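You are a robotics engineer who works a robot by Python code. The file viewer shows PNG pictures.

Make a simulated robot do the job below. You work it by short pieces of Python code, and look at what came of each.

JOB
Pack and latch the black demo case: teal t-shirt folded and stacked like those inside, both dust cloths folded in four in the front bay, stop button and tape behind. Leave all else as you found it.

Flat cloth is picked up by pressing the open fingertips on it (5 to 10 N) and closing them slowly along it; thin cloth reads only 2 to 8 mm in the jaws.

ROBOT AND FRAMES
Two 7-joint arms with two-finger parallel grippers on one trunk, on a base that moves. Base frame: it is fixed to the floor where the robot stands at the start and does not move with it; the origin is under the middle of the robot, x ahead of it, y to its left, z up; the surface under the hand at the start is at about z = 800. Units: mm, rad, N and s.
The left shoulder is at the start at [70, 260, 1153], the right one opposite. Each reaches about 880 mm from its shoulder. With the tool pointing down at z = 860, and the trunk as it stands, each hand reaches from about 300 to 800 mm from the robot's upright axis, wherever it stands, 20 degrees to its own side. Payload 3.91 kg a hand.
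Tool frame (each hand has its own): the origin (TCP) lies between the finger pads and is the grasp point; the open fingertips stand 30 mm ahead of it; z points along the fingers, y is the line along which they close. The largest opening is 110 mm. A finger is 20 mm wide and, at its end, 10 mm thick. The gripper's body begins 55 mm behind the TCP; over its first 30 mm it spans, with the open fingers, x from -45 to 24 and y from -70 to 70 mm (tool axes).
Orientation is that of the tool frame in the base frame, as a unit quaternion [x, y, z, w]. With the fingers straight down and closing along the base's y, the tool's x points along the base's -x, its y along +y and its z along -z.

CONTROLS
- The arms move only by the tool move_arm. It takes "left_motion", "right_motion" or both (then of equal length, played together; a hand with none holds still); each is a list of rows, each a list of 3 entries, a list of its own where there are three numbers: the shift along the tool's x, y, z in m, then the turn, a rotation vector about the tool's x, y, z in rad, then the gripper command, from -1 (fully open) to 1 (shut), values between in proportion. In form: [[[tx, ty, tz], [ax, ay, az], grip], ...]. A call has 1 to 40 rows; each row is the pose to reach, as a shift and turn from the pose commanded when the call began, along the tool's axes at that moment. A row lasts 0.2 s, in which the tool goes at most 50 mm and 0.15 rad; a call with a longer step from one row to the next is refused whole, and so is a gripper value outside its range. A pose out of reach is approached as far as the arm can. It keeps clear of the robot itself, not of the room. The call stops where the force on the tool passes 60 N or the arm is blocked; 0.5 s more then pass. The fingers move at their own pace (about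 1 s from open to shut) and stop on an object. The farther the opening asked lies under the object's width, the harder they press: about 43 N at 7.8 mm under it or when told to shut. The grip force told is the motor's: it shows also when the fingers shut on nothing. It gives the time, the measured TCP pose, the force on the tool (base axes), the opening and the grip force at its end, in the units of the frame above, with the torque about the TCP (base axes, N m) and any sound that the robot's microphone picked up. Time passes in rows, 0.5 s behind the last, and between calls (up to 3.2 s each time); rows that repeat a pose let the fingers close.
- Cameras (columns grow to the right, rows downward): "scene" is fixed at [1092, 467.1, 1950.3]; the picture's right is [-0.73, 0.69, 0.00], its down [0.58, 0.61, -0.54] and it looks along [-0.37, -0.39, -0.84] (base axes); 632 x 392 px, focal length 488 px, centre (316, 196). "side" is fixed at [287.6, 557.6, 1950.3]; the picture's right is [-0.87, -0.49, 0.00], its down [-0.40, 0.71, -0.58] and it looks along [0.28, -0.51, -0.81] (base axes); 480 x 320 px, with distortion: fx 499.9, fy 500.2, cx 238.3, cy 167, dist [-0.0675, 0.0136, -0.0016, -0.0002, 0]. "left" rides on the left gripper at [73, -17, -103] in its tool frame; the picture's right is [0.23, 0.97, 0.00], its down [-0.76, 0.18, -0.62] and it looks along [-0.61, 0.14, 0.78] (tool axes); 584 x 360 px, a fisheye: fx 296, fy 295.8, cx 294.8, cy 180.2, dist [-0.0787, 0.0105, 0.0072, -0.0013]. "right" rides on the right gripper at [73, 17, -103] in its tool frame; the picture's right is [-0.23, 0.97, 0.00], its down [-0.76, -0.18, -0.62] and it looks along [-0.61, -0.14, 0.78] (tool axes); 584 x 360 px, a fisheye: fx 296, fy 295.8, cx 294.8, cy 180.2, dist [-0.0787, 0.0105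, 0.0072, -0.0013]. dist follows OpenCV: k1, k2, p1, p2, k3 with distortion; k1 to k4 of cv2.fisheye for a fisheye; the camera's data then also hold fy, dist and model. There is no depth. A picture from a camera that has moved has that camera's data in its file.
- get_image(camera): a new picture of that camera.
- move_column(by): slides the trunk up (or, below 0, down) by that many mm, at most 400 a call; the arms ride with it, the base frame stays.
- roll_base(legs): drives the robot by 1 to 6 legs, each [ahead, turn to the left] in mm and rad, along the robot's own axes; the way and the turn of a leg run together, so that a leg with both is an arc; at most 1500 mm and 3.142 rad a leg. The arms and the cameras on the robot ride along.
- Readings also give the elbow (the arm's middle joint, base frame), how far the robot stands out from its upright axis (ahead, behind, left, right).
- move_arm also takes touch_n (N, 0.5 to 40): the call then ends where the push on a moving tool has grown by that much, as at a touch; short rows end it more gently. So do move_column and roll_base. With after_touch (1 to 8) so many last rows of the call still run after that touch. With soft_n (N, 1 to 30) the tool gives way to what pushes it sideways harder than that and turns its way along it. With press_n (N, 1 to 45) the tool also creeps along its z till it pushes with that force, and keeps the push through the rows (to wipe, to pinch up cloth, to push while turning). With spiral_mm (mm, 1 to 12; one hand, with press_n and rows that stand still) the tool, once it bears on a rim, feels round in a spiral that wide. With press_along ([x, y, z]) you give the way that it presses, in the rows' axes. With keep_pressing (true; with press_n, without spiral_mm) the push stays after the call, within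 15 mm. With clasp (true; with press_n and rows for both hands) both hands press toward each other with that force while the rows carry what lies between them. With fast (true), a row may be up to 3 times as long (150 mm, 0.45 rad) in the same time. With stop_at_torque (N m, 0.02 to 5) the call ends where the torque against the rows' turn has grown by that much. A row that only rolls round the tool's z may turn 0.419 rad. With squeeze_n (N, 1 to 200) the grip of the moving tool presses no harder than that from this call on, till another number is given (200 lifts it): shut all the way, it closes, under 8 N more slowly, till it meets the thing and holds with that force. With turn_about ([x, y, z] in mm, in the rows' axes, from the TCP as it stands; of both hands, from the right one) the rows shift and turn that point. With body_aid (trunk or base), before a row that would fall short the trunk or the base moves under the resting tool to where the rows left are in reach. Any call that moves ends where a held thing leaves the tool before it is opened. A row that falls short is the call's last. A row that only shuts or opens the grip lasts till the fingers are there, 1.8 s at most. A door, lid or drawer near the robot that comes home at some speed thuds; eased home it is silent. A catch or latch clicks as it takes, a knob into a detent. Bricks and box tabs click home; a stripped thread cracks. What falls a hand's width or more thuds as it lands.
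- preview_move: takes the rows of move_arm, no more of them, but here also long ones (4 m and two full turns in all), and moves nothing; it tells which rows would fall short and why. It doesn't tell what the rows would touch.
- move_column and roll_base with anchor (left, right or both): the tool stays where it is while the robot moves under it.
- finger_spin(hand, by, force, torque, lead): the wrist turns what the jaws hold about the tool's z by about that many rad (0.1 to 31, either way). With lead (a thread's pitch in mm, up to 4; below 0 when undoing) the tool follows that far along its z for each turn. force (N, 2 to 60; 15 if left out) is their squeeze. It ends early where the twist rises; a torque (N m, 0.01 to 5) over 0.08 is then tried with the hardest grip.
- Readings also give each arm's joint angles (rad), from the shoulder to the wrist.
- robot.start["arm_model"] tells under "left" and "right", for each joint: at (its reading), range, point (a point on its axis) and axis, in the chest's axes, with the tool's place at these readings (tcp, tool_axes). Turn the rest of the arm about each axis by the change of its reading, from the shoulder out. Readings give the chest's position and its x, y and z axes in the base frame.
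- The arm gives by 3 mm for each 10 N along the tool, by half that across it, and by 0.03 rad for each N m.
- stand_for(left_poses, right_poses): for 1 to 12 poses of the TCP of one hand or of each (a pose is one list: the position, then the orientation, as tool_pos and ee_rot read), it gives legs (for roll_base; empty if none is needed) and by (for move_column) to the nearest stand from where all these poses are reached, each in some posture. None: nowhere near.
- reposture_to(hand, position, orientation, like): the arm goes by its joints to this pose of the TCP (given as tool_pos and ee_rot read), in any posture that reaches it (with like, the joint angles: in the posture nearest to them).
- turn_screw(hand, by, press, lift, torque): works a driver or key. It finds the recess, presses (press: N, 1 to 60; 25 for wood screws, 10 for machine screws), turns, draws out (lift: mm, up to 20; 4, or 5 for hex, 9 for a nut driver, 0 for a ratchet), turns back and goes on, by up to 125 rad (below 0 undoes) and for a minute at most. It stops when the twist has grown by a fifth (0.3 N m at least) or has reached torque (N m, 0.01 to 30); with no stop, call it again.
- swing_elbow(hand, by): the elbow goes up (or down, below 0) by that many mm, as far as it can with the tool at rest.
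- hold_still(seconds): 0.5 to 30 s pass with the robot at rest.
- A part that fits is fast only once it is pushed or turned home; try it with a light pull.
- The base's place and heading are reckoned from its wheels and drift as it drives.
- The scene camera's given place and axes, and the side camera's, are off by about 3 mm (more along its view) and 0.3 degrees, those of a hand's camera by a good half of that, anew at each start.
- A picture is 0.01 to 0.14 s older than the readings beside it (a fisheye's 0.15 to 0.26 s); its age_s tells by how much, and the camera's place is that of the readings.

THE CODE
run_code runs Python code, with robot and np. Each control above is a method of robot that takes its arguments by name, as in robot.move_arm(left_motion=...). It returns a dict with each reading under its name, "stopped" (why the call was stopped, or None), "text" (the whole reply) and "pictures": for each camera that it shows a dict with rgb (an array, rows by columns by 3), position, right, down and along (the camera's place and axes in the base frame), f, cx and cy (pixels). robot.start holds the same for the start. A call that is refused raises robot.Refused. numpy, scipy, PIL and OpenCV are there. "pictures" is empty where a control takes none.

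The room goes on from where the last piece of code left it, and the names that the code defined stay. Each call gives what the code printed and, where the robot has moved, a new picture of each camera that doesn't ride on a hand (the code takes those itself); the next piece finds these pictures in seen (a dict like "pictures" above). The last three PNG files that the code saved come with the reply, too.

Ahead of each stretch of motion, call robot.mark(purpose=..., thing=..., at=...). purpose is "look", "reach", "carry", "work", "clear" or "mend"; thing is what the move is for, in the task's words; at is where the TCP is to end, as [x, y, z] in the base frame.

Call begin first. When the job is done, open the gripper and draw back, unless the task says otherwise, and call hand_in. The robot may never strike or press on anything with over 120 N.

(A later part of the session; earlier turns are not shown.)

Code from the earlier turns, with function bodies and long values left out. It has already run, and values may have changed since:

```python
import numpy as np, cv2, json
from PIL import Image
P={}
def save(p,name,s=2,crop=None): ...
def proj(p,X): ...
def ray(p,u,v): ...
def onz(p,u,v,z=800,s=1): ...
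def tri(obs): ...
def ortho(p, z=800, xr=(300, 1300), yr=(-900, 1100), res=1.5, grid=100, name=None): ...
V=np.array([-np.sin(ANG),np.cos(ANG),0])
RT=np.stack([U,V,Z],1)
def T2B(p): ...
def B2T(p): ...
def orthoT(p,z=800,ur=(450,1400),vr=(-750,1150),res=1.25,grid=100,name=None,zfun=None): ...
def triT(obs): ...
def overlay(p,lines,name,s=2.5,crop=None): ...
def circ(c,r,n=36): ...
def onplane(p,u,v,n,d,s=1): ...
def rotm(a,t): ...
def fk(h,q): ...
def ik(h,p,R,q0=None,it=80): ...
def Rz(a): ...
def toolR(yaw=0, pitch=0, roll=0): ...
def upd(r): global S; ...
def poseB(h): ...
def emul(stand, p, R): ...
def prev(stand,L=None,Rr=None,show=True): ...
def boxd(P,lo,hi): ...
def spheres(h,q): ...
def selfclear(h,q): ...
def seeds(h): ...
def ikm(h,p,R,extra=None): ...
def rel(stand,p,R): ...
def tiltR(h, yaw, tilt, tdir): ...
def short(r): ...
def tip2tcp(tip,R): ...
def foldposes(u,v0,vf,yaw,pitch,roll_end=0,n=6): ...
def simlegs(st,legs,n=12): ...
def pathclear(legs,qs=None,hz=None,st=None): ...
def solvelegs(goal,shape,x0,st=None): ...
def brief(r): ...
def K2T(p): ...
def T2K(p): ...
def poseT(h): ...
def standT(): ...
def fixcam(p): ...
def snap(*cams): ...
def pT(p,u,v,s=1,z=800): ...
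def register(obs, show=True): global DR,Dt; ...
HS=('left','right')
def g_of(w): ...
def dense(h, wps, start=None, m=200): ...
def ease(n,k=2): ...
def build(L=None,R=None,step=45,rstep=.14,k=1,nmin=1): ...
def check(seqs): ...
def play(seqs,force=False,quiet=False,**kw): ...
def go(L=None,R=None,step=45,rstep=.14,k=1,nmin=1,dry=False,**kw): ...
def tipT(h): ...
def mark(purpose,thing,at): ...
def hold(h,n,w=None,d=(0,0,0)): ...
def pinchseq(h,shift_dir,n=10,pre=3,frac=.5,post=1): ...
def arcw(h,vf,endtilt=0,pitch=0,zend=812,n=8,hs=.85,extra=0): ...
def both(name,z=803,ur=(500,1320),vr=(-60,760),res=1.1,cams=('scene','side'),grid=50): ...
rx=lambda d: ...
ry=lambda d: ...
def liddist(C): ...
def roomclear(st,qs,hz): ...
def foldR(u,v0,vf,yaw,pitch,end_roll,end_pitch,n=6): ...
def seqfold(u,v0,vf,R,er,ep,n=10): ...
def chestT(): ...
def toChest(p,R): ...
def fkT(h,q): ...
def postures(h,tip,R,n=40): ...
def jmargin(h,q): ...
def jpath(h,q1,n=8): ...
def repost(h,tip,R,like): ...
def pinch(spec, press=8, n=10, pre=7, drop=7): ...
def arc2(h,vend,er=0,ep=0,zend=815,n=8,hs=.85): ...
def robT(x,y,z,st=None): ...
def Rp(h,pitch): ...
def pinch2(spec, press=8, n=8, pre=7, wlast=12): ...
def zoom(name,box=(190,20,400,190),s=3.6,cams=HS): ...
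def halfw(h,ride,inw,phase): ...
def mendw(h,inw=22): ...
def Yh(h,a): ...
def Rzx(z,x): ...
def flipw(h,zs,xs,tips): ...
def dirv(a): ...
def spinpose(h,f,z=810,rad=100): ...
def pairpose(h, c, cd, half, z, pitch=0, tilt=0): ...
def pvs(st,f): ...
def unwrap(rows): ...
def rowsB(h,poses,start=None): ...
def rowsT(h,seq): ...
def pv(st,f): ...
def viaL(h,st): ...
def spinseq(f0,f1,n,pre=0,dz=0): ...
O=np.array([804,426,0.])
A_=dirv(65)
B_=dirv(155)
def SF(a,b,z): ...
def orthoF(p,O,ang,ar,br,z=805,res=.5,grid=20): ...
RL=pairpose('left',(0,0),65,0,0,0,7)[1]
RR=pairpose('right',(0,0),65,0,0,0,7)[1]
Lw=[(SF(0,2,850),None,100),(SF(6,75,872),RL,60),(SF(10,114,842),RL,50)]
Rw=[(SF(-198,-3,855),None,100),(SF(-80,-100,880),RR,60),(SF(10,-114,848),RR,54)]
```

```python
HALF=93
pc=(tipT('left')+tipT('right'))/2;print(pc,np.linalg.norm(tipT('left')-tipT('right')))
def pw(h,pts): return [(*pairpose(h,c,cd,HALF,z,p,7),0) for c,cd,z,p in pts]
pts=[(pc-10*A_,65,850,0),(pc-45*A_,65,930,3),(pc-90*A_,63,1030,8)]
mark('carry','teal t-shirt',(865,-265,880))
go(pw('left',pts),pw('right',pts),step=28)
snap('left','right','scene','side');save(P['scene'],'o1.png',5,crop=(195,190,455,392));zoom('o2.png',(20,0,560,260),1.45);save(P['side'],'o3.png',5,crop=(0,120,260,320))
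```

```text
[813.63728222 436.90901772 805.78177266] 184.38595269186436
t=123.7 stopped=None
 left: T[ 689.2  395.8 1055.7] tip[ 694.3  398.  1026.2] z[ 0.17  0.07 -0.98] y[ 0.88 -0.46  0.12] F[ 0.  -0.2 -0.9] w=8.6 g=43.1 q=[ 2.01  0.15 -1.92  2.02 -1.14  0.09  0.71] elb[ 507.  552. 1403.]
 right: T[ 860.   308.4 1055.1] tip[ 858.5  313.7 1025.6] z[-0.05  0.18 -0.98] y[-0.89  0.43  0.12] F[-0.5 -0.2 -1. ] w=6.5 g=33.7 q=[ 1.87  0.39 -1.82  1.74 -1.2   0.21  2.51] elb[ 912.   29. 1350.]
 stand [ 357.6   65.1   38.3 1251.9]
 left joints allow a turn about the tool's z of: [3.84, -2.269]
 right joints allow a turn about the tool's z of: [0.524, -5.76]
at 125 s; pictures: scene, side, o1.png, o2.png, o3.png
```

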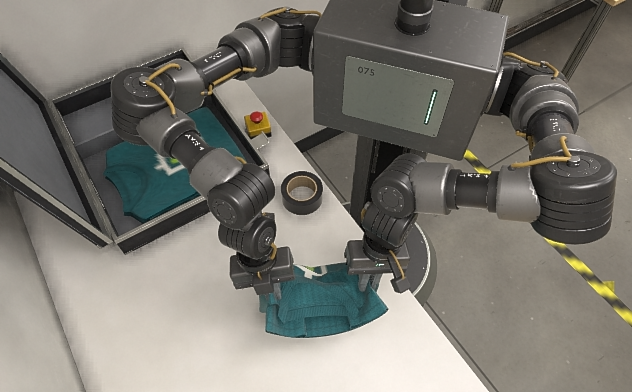

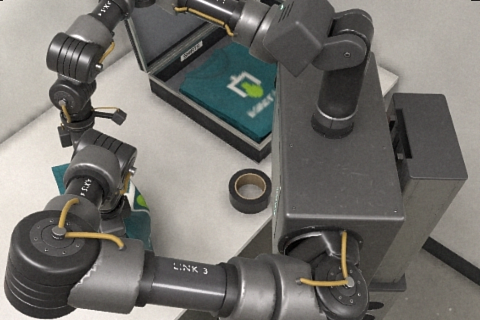

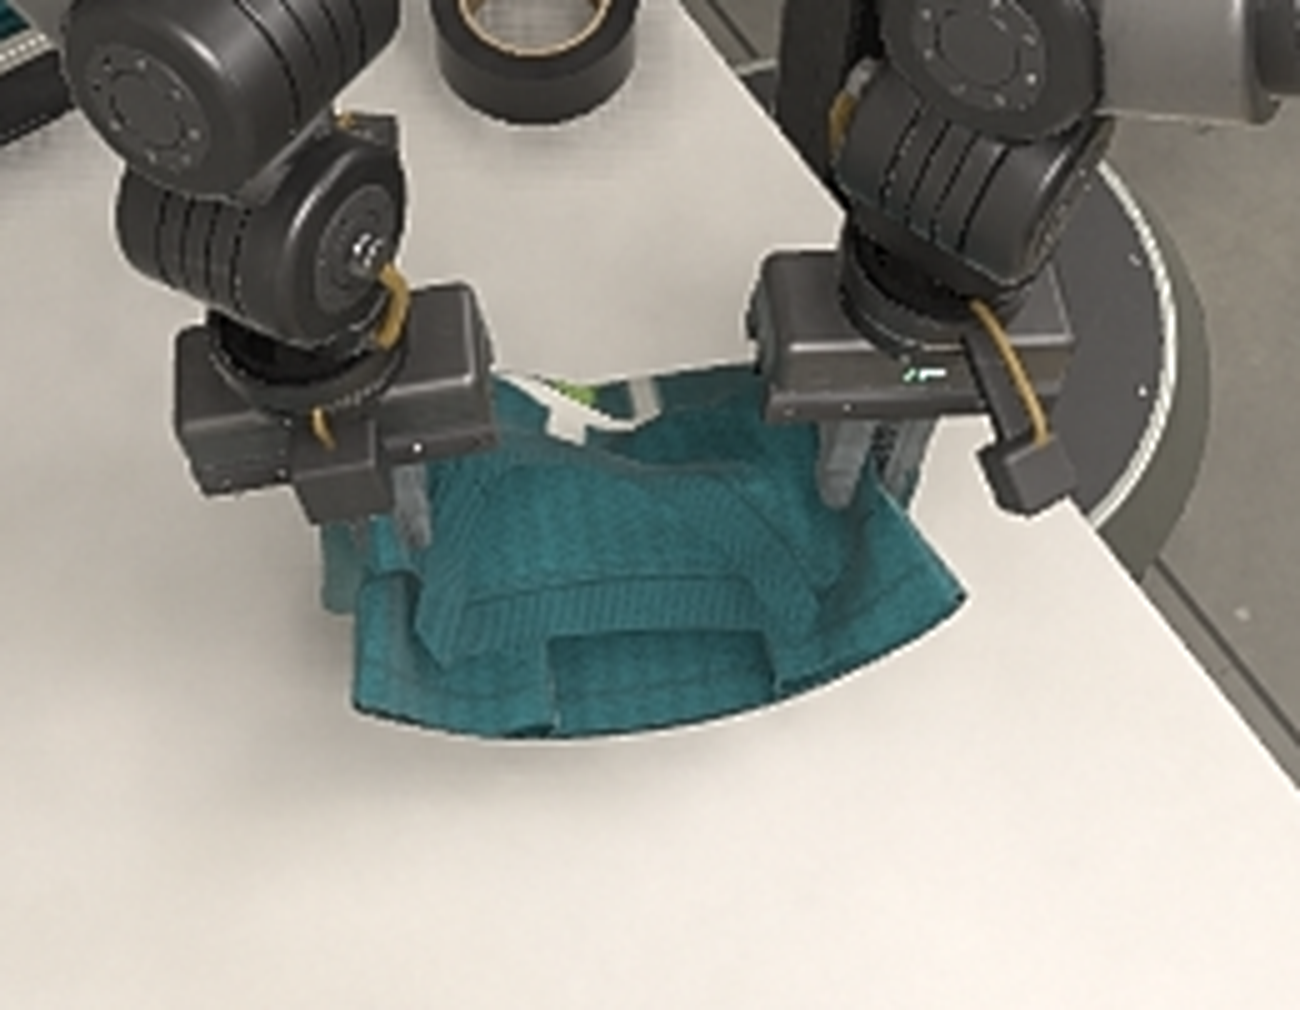

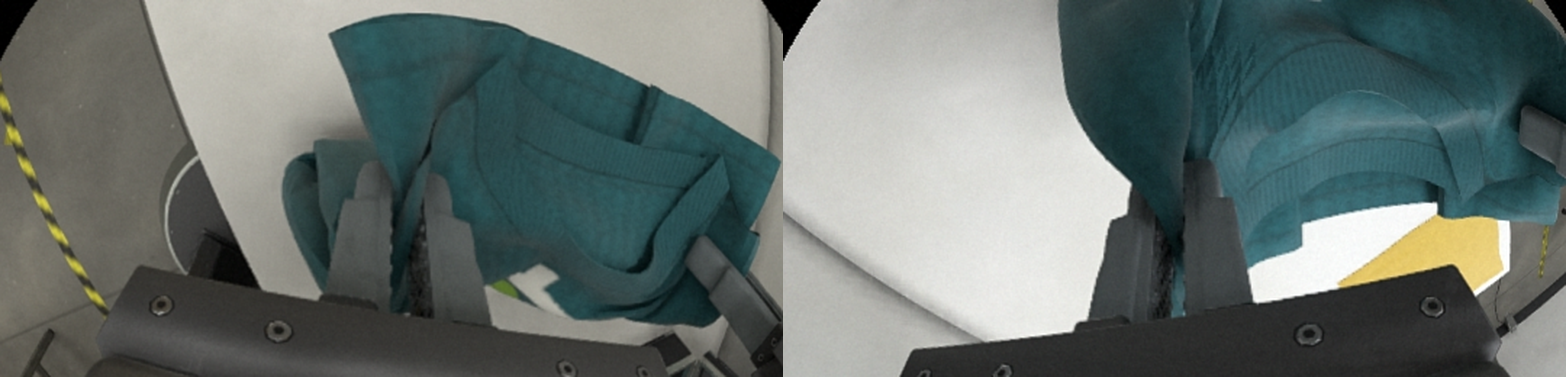

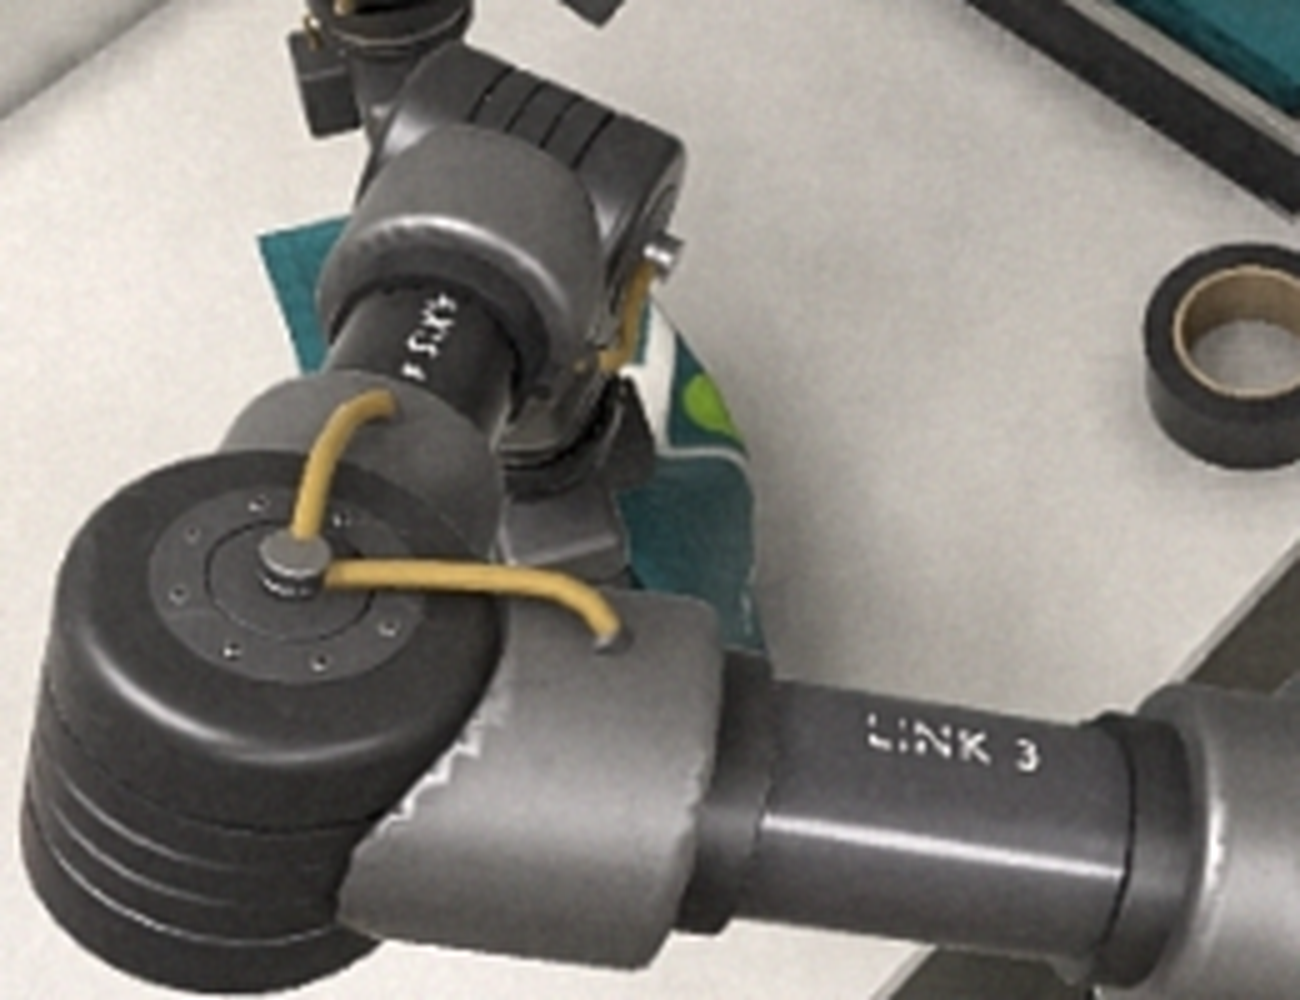

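```python
r=upd(robot.move_column(by=172))
legs=[[0,float(np.radians(-22-standT()[2]))]];print(pathclear(legs))
r=upd(robot.roll_base(legs=legs));brief(r)
snap('left','right','scene','side');save(P['scene'],'o1.png',4,crop=(0,0,380,280));save(P['left'],'o2.png',2);save(P['side'],'o3.png',4,crop=(60,0,420,260))
```

```text
(array([358. ,  65.3, -22. ]), {'wallR': 140, 'wallB': 305, 'lid': 195, 'col': 174, 'legs': 393})
t=130.9 stopped=None
 left: T[ 809.5  -57.9 1227.9] tip[ 813.8  -61.1 1198.4] z[ 0.14 -0.11 -0.98] y[ 0.03 -0.99  0.11] F[-0.1 -0.1 -0.9] w=8.4 g=43.0 q=[ 2.01  0.14 -1.92  2.02 -1.14  0.1   0.71] elb[ 846.  174. 1576.]
 right: T[ 818.8 -250.3 1227.6] tip[ 822.7 -246.4 1198.1] z[ 0.13  0.13 -0.98] y[-0.06  0.99  0.12] F[-0.2  0.4 -0.6] w=6.5 g=33.0 q=[ 1.87  0.39 -1.83  1.74 -1.2   0.21  2.51] elb[ 593. -437. 1522.]
 stand [ 357.9   65.4  -21.9 1423.5]
at 133 s; pictures: scene, side, o1.png, o2.png, o3.png
```

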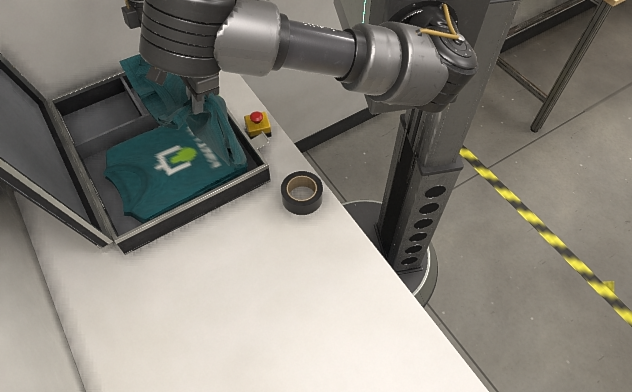

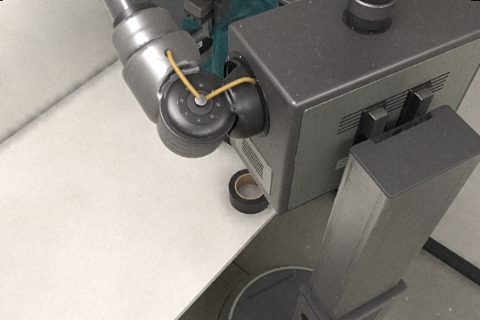

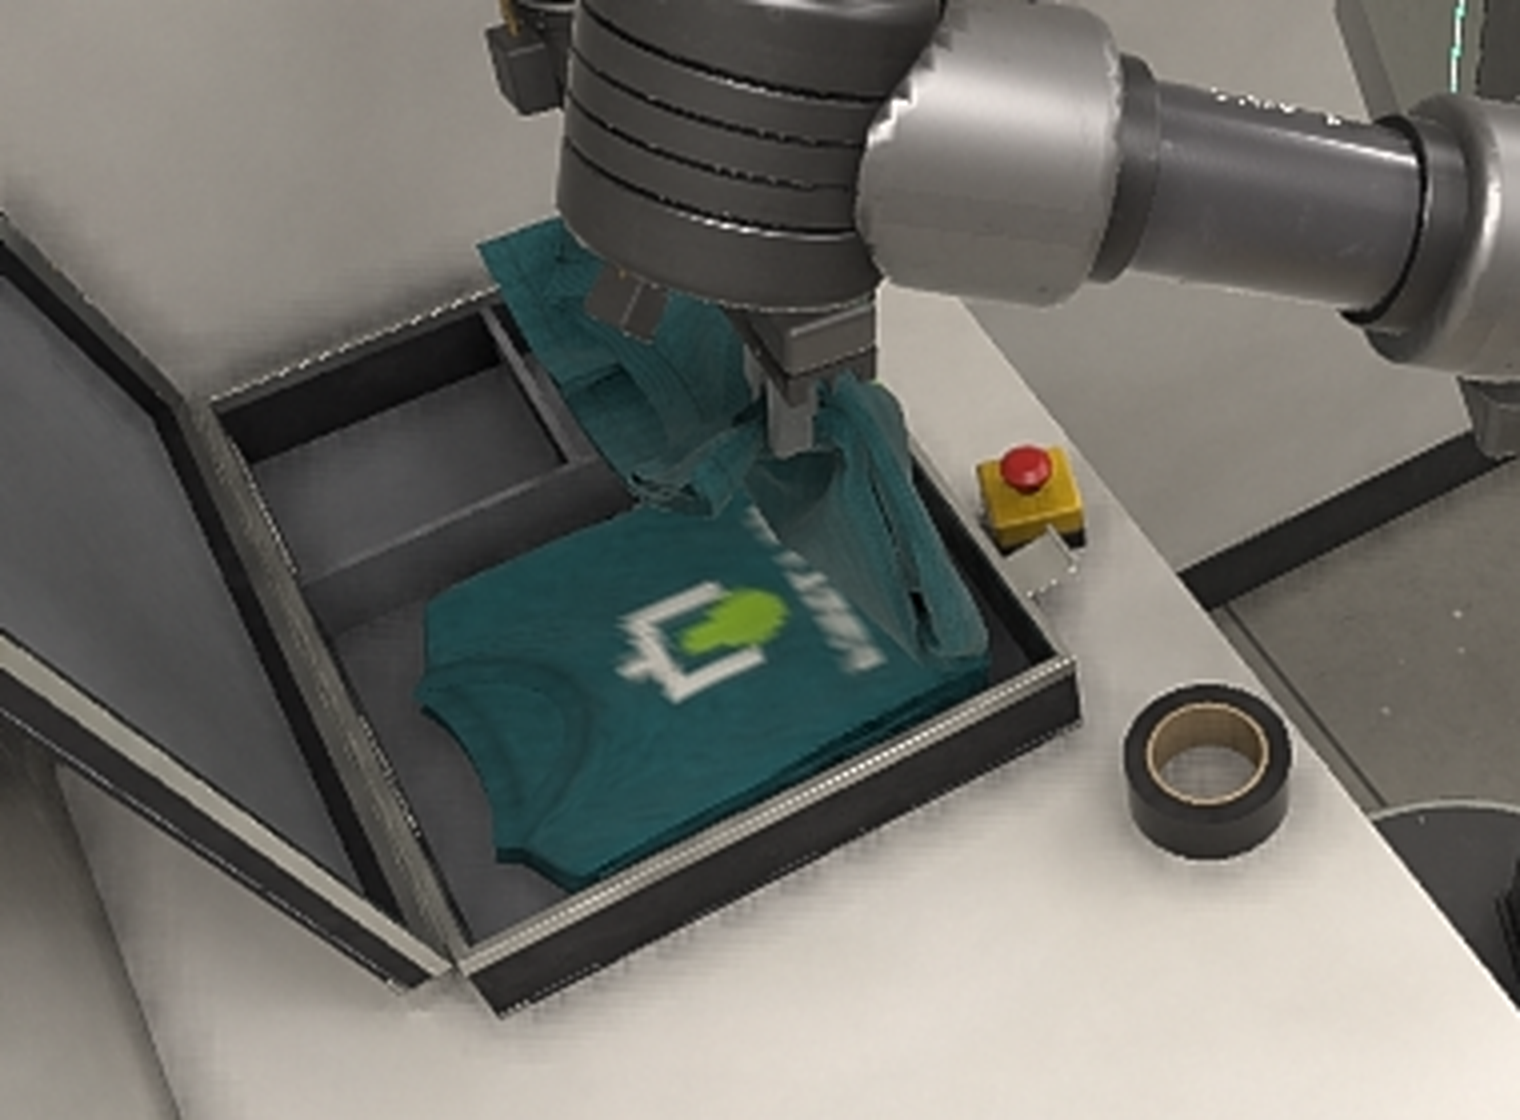

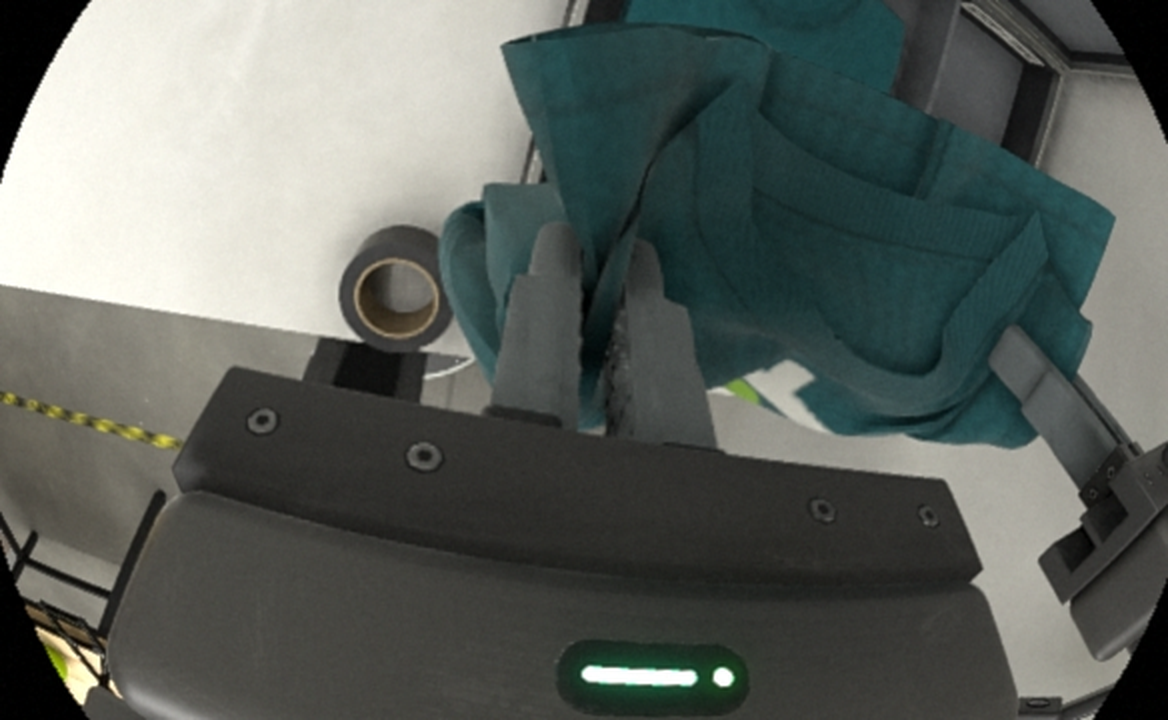

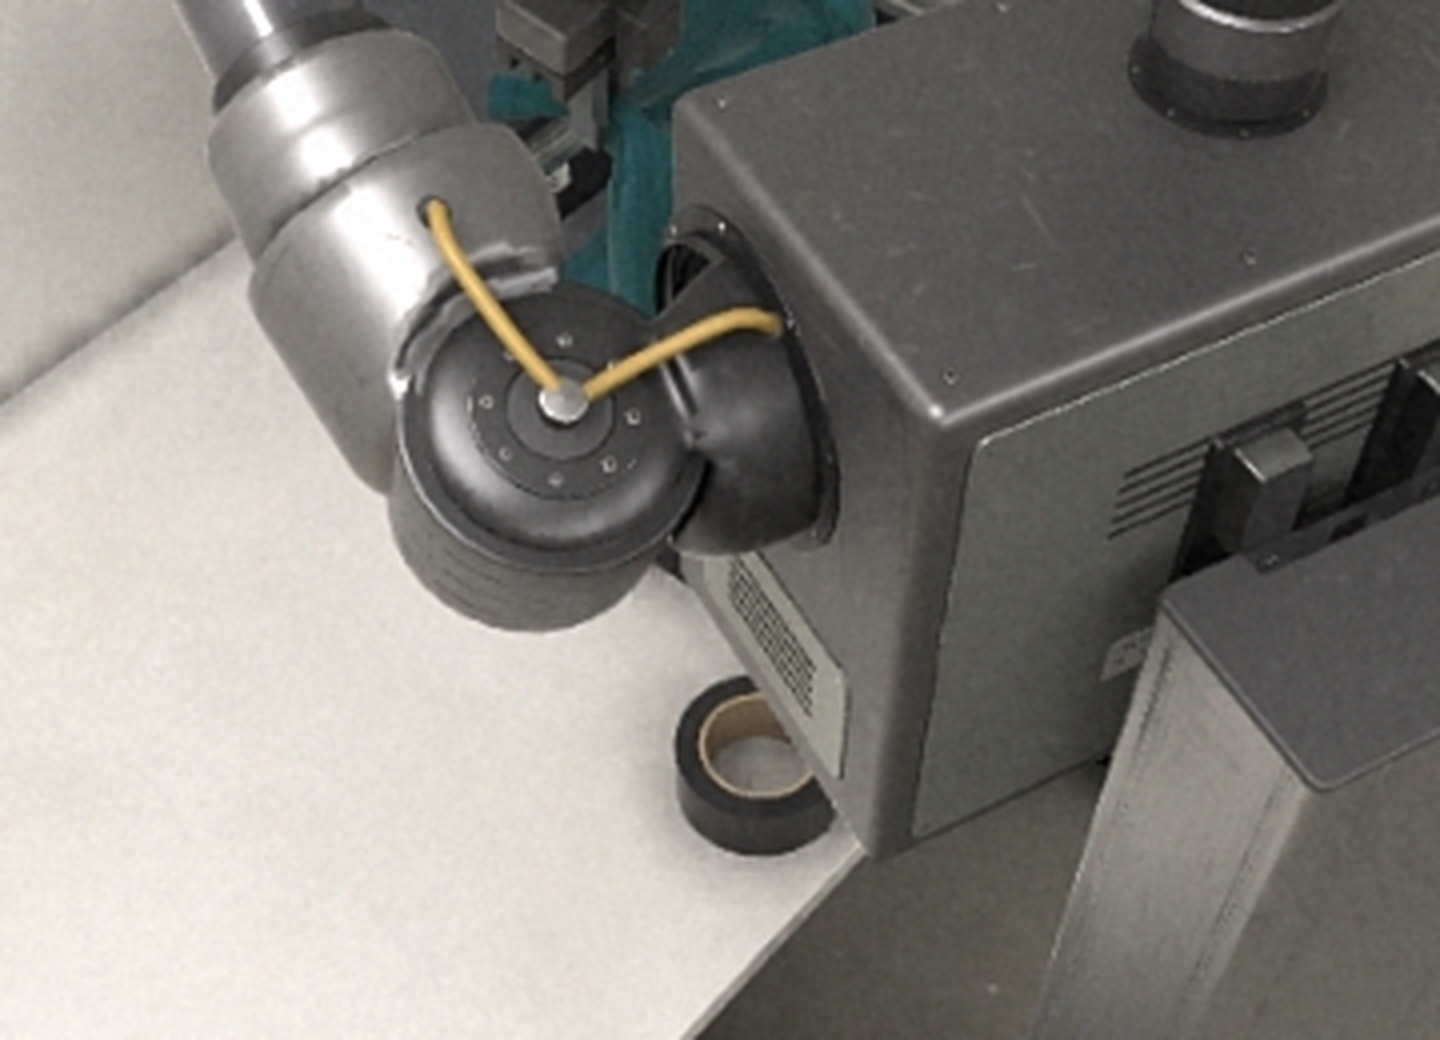

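```python
L_,R_=P['left'],P['right']
save(R_,'o1.png',2)
Image.fromarray(np.hstack([orthoT(p,z=848,ur=(500,1150),vr=(-700,200),res=1.2,grid=50) for p in (L_,P['scene'])])).save('o2.png')
print('tape top, left cam',pT(L_,397,298,2,848),' scene',pT(P['scene'],1207,752,4,848),' side',pT(P['side'],60*4+757,745,4,848))
print('edge',pT(L_,10,287,2),pT(L_,300,333,2))
print('bottom left corner',triT([(P['scene'],935,660,4),(L_,487,186,2)]))
for h in HS:print(h,proj(P['scene'],T2B(tipT(h)))*4)
```

```text
tape top, left cam [618.22965789  20.09032537 848.        ]  scene [620.44720505  17.42800636 848.        ]  side [621.61492276  26.21162323 848.        ]
edge [532.50665598 627.44331464 800.        ] [535.16935078 130.78462667 800.        ]
bottom left corner (array([ 776.2,  -37.9, 1002.7]), [1.7, 1.7])
left [791.6455238  436.73891108]
right [634.16295709 236.98332727]
at 133 s; pictures: o1.png, o2.png
```

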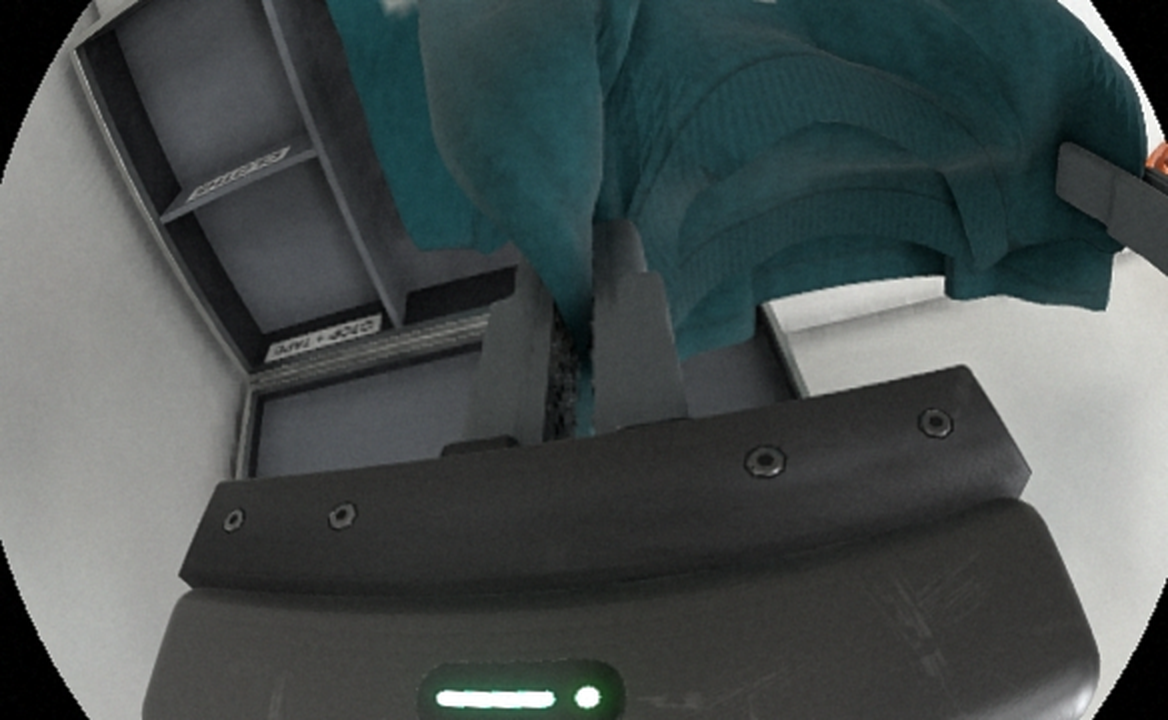

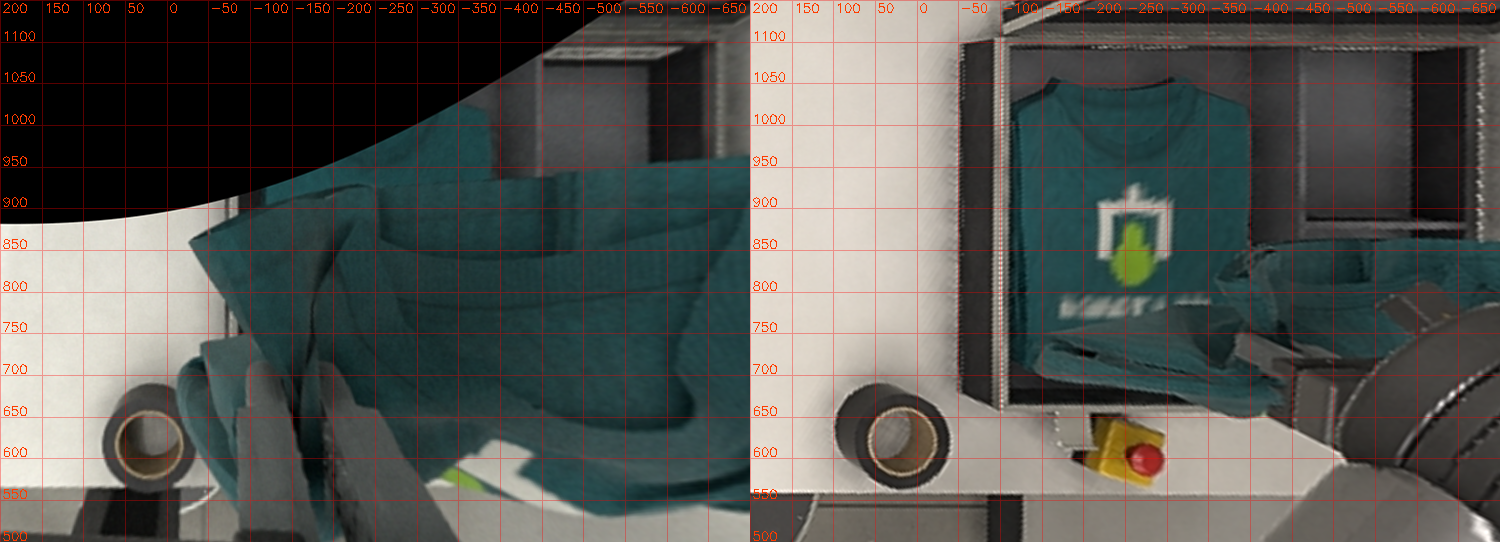

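```python
VC=-263
def lay(h,pts): return [(*pairpose(h,(u,VC),0,HALF,z,p,7),0) for u,z,p in pts]
P1=[(760,1192,10)];P3=[(800,1040,12),(880,960,16),(950,885,20),(976,855,20)]
for dz in (-100,-130):
    print(dz,short(prev((*standT()[:3],dz),*[[(tip2tcp(p,R),R) for p,R,_ in lay(h,[(760,1192+dz,10)]+P3)] for h in HS],show=False)))
go(lay('left',P1),lay('right',P1),step=16)
snap('left','right','scene','side');save(P['scene'],'o1.png',4,crop=(0,0,380,280));save(P['left'],'o2.png',2)
```

```text
-100 every row is in reach
-130 every row is in reach
t=140.4 stopped=None
 left: T[ 754.5 -166.6 1220.9] tip[ 759.7 -170.2 1191.6] z[ 0.17 -0.12 -0.98] y[-0.02 -0.99  0.12] F[ 0.1  0.  -1. ] w=8.4 g=43.0 q=[ 1.98 -0.17 -1.87  1.76 -1.17  0.12  0.74] elb[ 795.   67. 1563.]
 right: T[ 754.9 -360.6 1221.3] tip[ 759.9 -356.9 1192. ] z[ 0.17  0.12 -0.98] y[-0.02  0.99  0.12] F[-0.3  0.1 -0.7] w=6.5 g=33.5 q=[ 1.89  0.72 -1.87  1.91 -1.2   0.16  2.39] elb[ 500. -517. 1511.]
 stand [ 357.5   64.5  -21.9 1423.6]
 left joints allow a turn about the tool's z of: [3.316, -2.269]
 right joints allow a turn about the tool's z of: [0.524, -5.411]
at 141 s; pictures: scene, side, o1.png, o2.png
```

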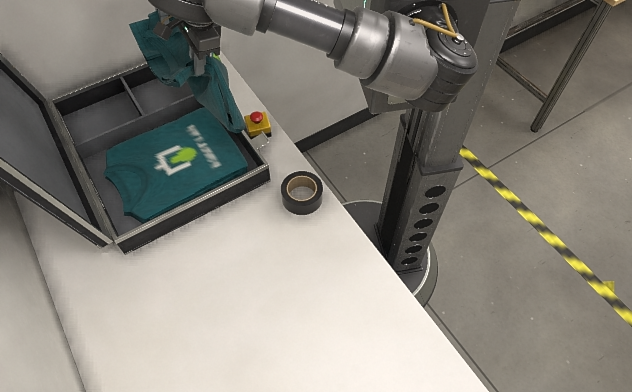

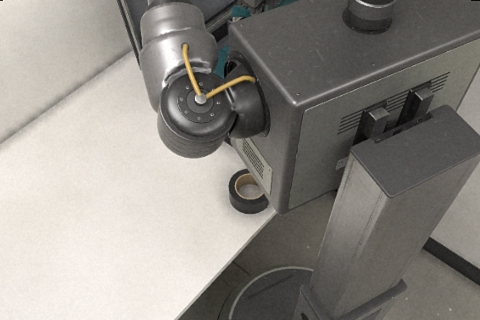

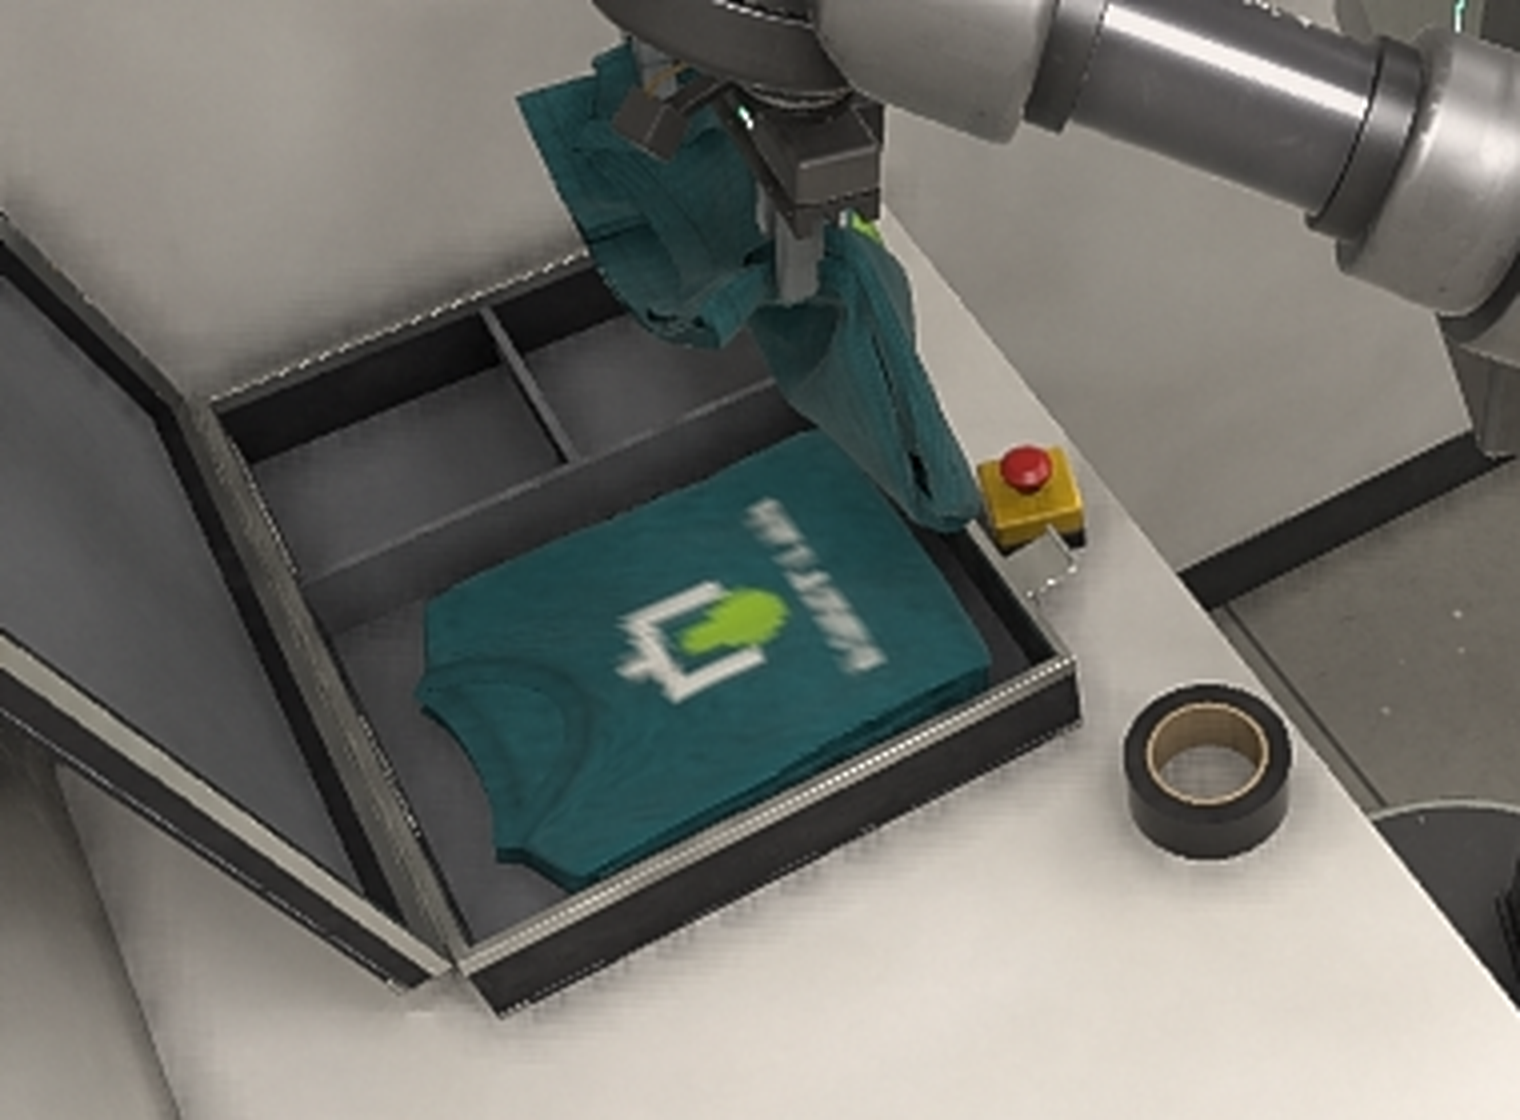

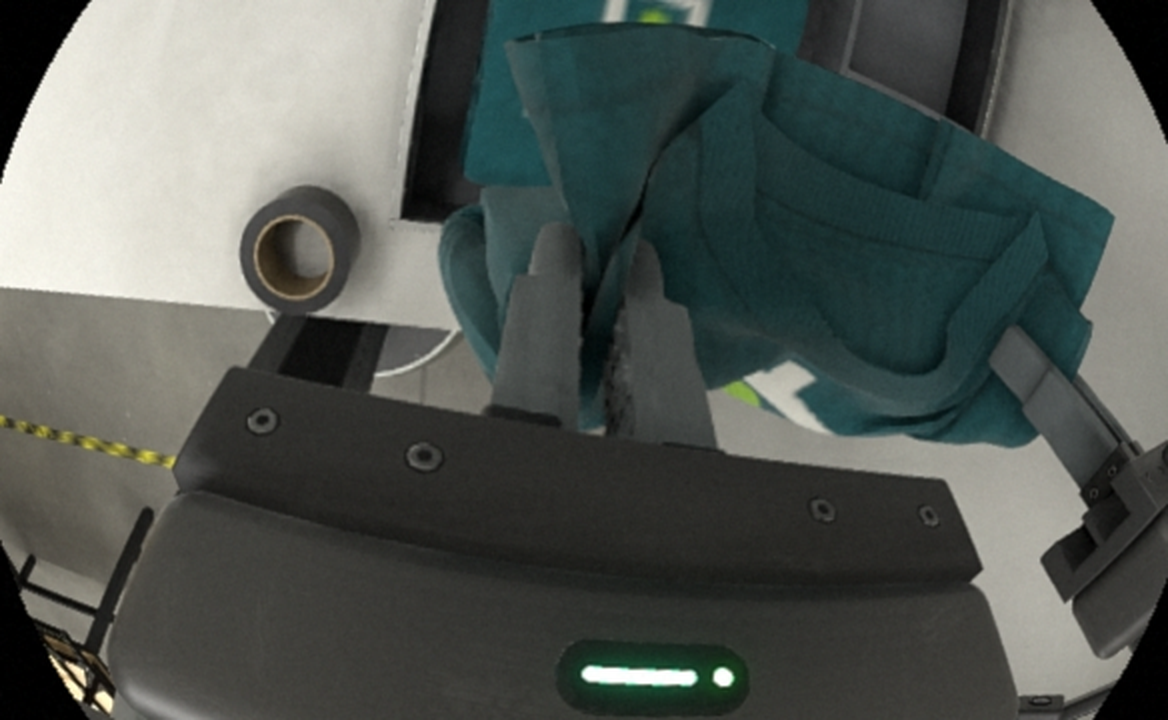

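```python
for v in (-130,-140,-150):
    print(v,B2T(onplane(P['scene'],948,530,V,v,4)).round(),B2T(onplane(P['scene'],978,505,V,v,4)).round(),B2T(onplane(P['scene'],908,515,V,v,4)).round(),B2T(onplane(P['left'],483,189,V,v,2)).round())
```

```text
-130 [ 718. -130.  996.] [ 695. -130. 1006.] [ 742. -130. 1025.] [ 897. -130. 1705.]
-140 [ 715. -140.  984.] [ 692. -140.  994.] [ 739. -140. 1014.] [ 779. -140. 1203.]
-150 [ 711. -150.  972.] [ 688. -150.  982.] [ 735. -150. 1002.] [ 661. -150.  702.]
at 141 s; pictures: none, as the robot has not moved
```

```python
r=upd(robot.move_column(by=-135));brief(r)
P3=[(764,1032,10),(805,992,13),(870,940,16)]
go(lay('left',P3),lay('right',P3),step=22)
snap('left','right','scene','side');save(P['scene'],'o1.png',4,crop=(0,0,380,280));save(P['left'],'o2.png',2);save(P['right'],'o3.png',2)
```

```text
t=143.3 stopped=None
 left: T[ 754.5 -166.5 1086.6] tip[ 759.7 -170.1 1057.3] z[ 0.17 -0.12 -0.98] y[-0.02 -0.99  0.12] F[-0.1 -0.2 -0.7] w=8.4 g=42.9 q=[ 2.   -0.17 -1.88  1.76 -1.15  0.13  0.74] elb[ 793.   66. 1432.]
 right: T[ 754.2 -359.8 1087.1] tip[ 759.3 -356.2 1057.8] z[ 0.17  0.12 -0.98] y[-0.02  0.99  0.12] F[-0.3  0.6 -0.7] w=6.5 g=33.5 q=[ 1.89  0.71 -1.87  1.91 -1.2   0.16  2.39] elb[ 500. -517. 1377.]
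 stand [ 356.9   64.7  -21.9 1288.6]
t=146.8 stopped=None
 left: T[ 861.9 -167.6  968.4] tip[ 870.1 -171.2  939.8] z[ 0.27 -0.12 -0.95] y[-0.03 -0.99  0.12] F[-0.1 -0.  -0.4] w=8.1 g=42.2 q=[ 1.75 -0.16 -2.13  1.48 -1.01 -0.07  0.44] elb[ 821.   63. 1340.]
 right: T[ 862.7 -360.8  967.9] tip[ 871.  -357.2  939.3] z[ 0.28  0.12 -0.95] y[-0.03  0.99  0.12] F[-0.1  0.5 -0.5] w=6.5 g=33.4 q=[ 1.61  0.52 -1.92  1.47 -0.95  0.02  2.14] elb[ 570. -479. 1294.]
 stand [ 357.4   64.5  -21.9 1288.9]
 left joints allow a turn about the tool's z of: [3.665, -2.793]
 right joints allow a turn about the tool's z of: [1.047, -5.411]
at 147 s; pictures: scene, side, o1.png, o2.png, o3.png
```

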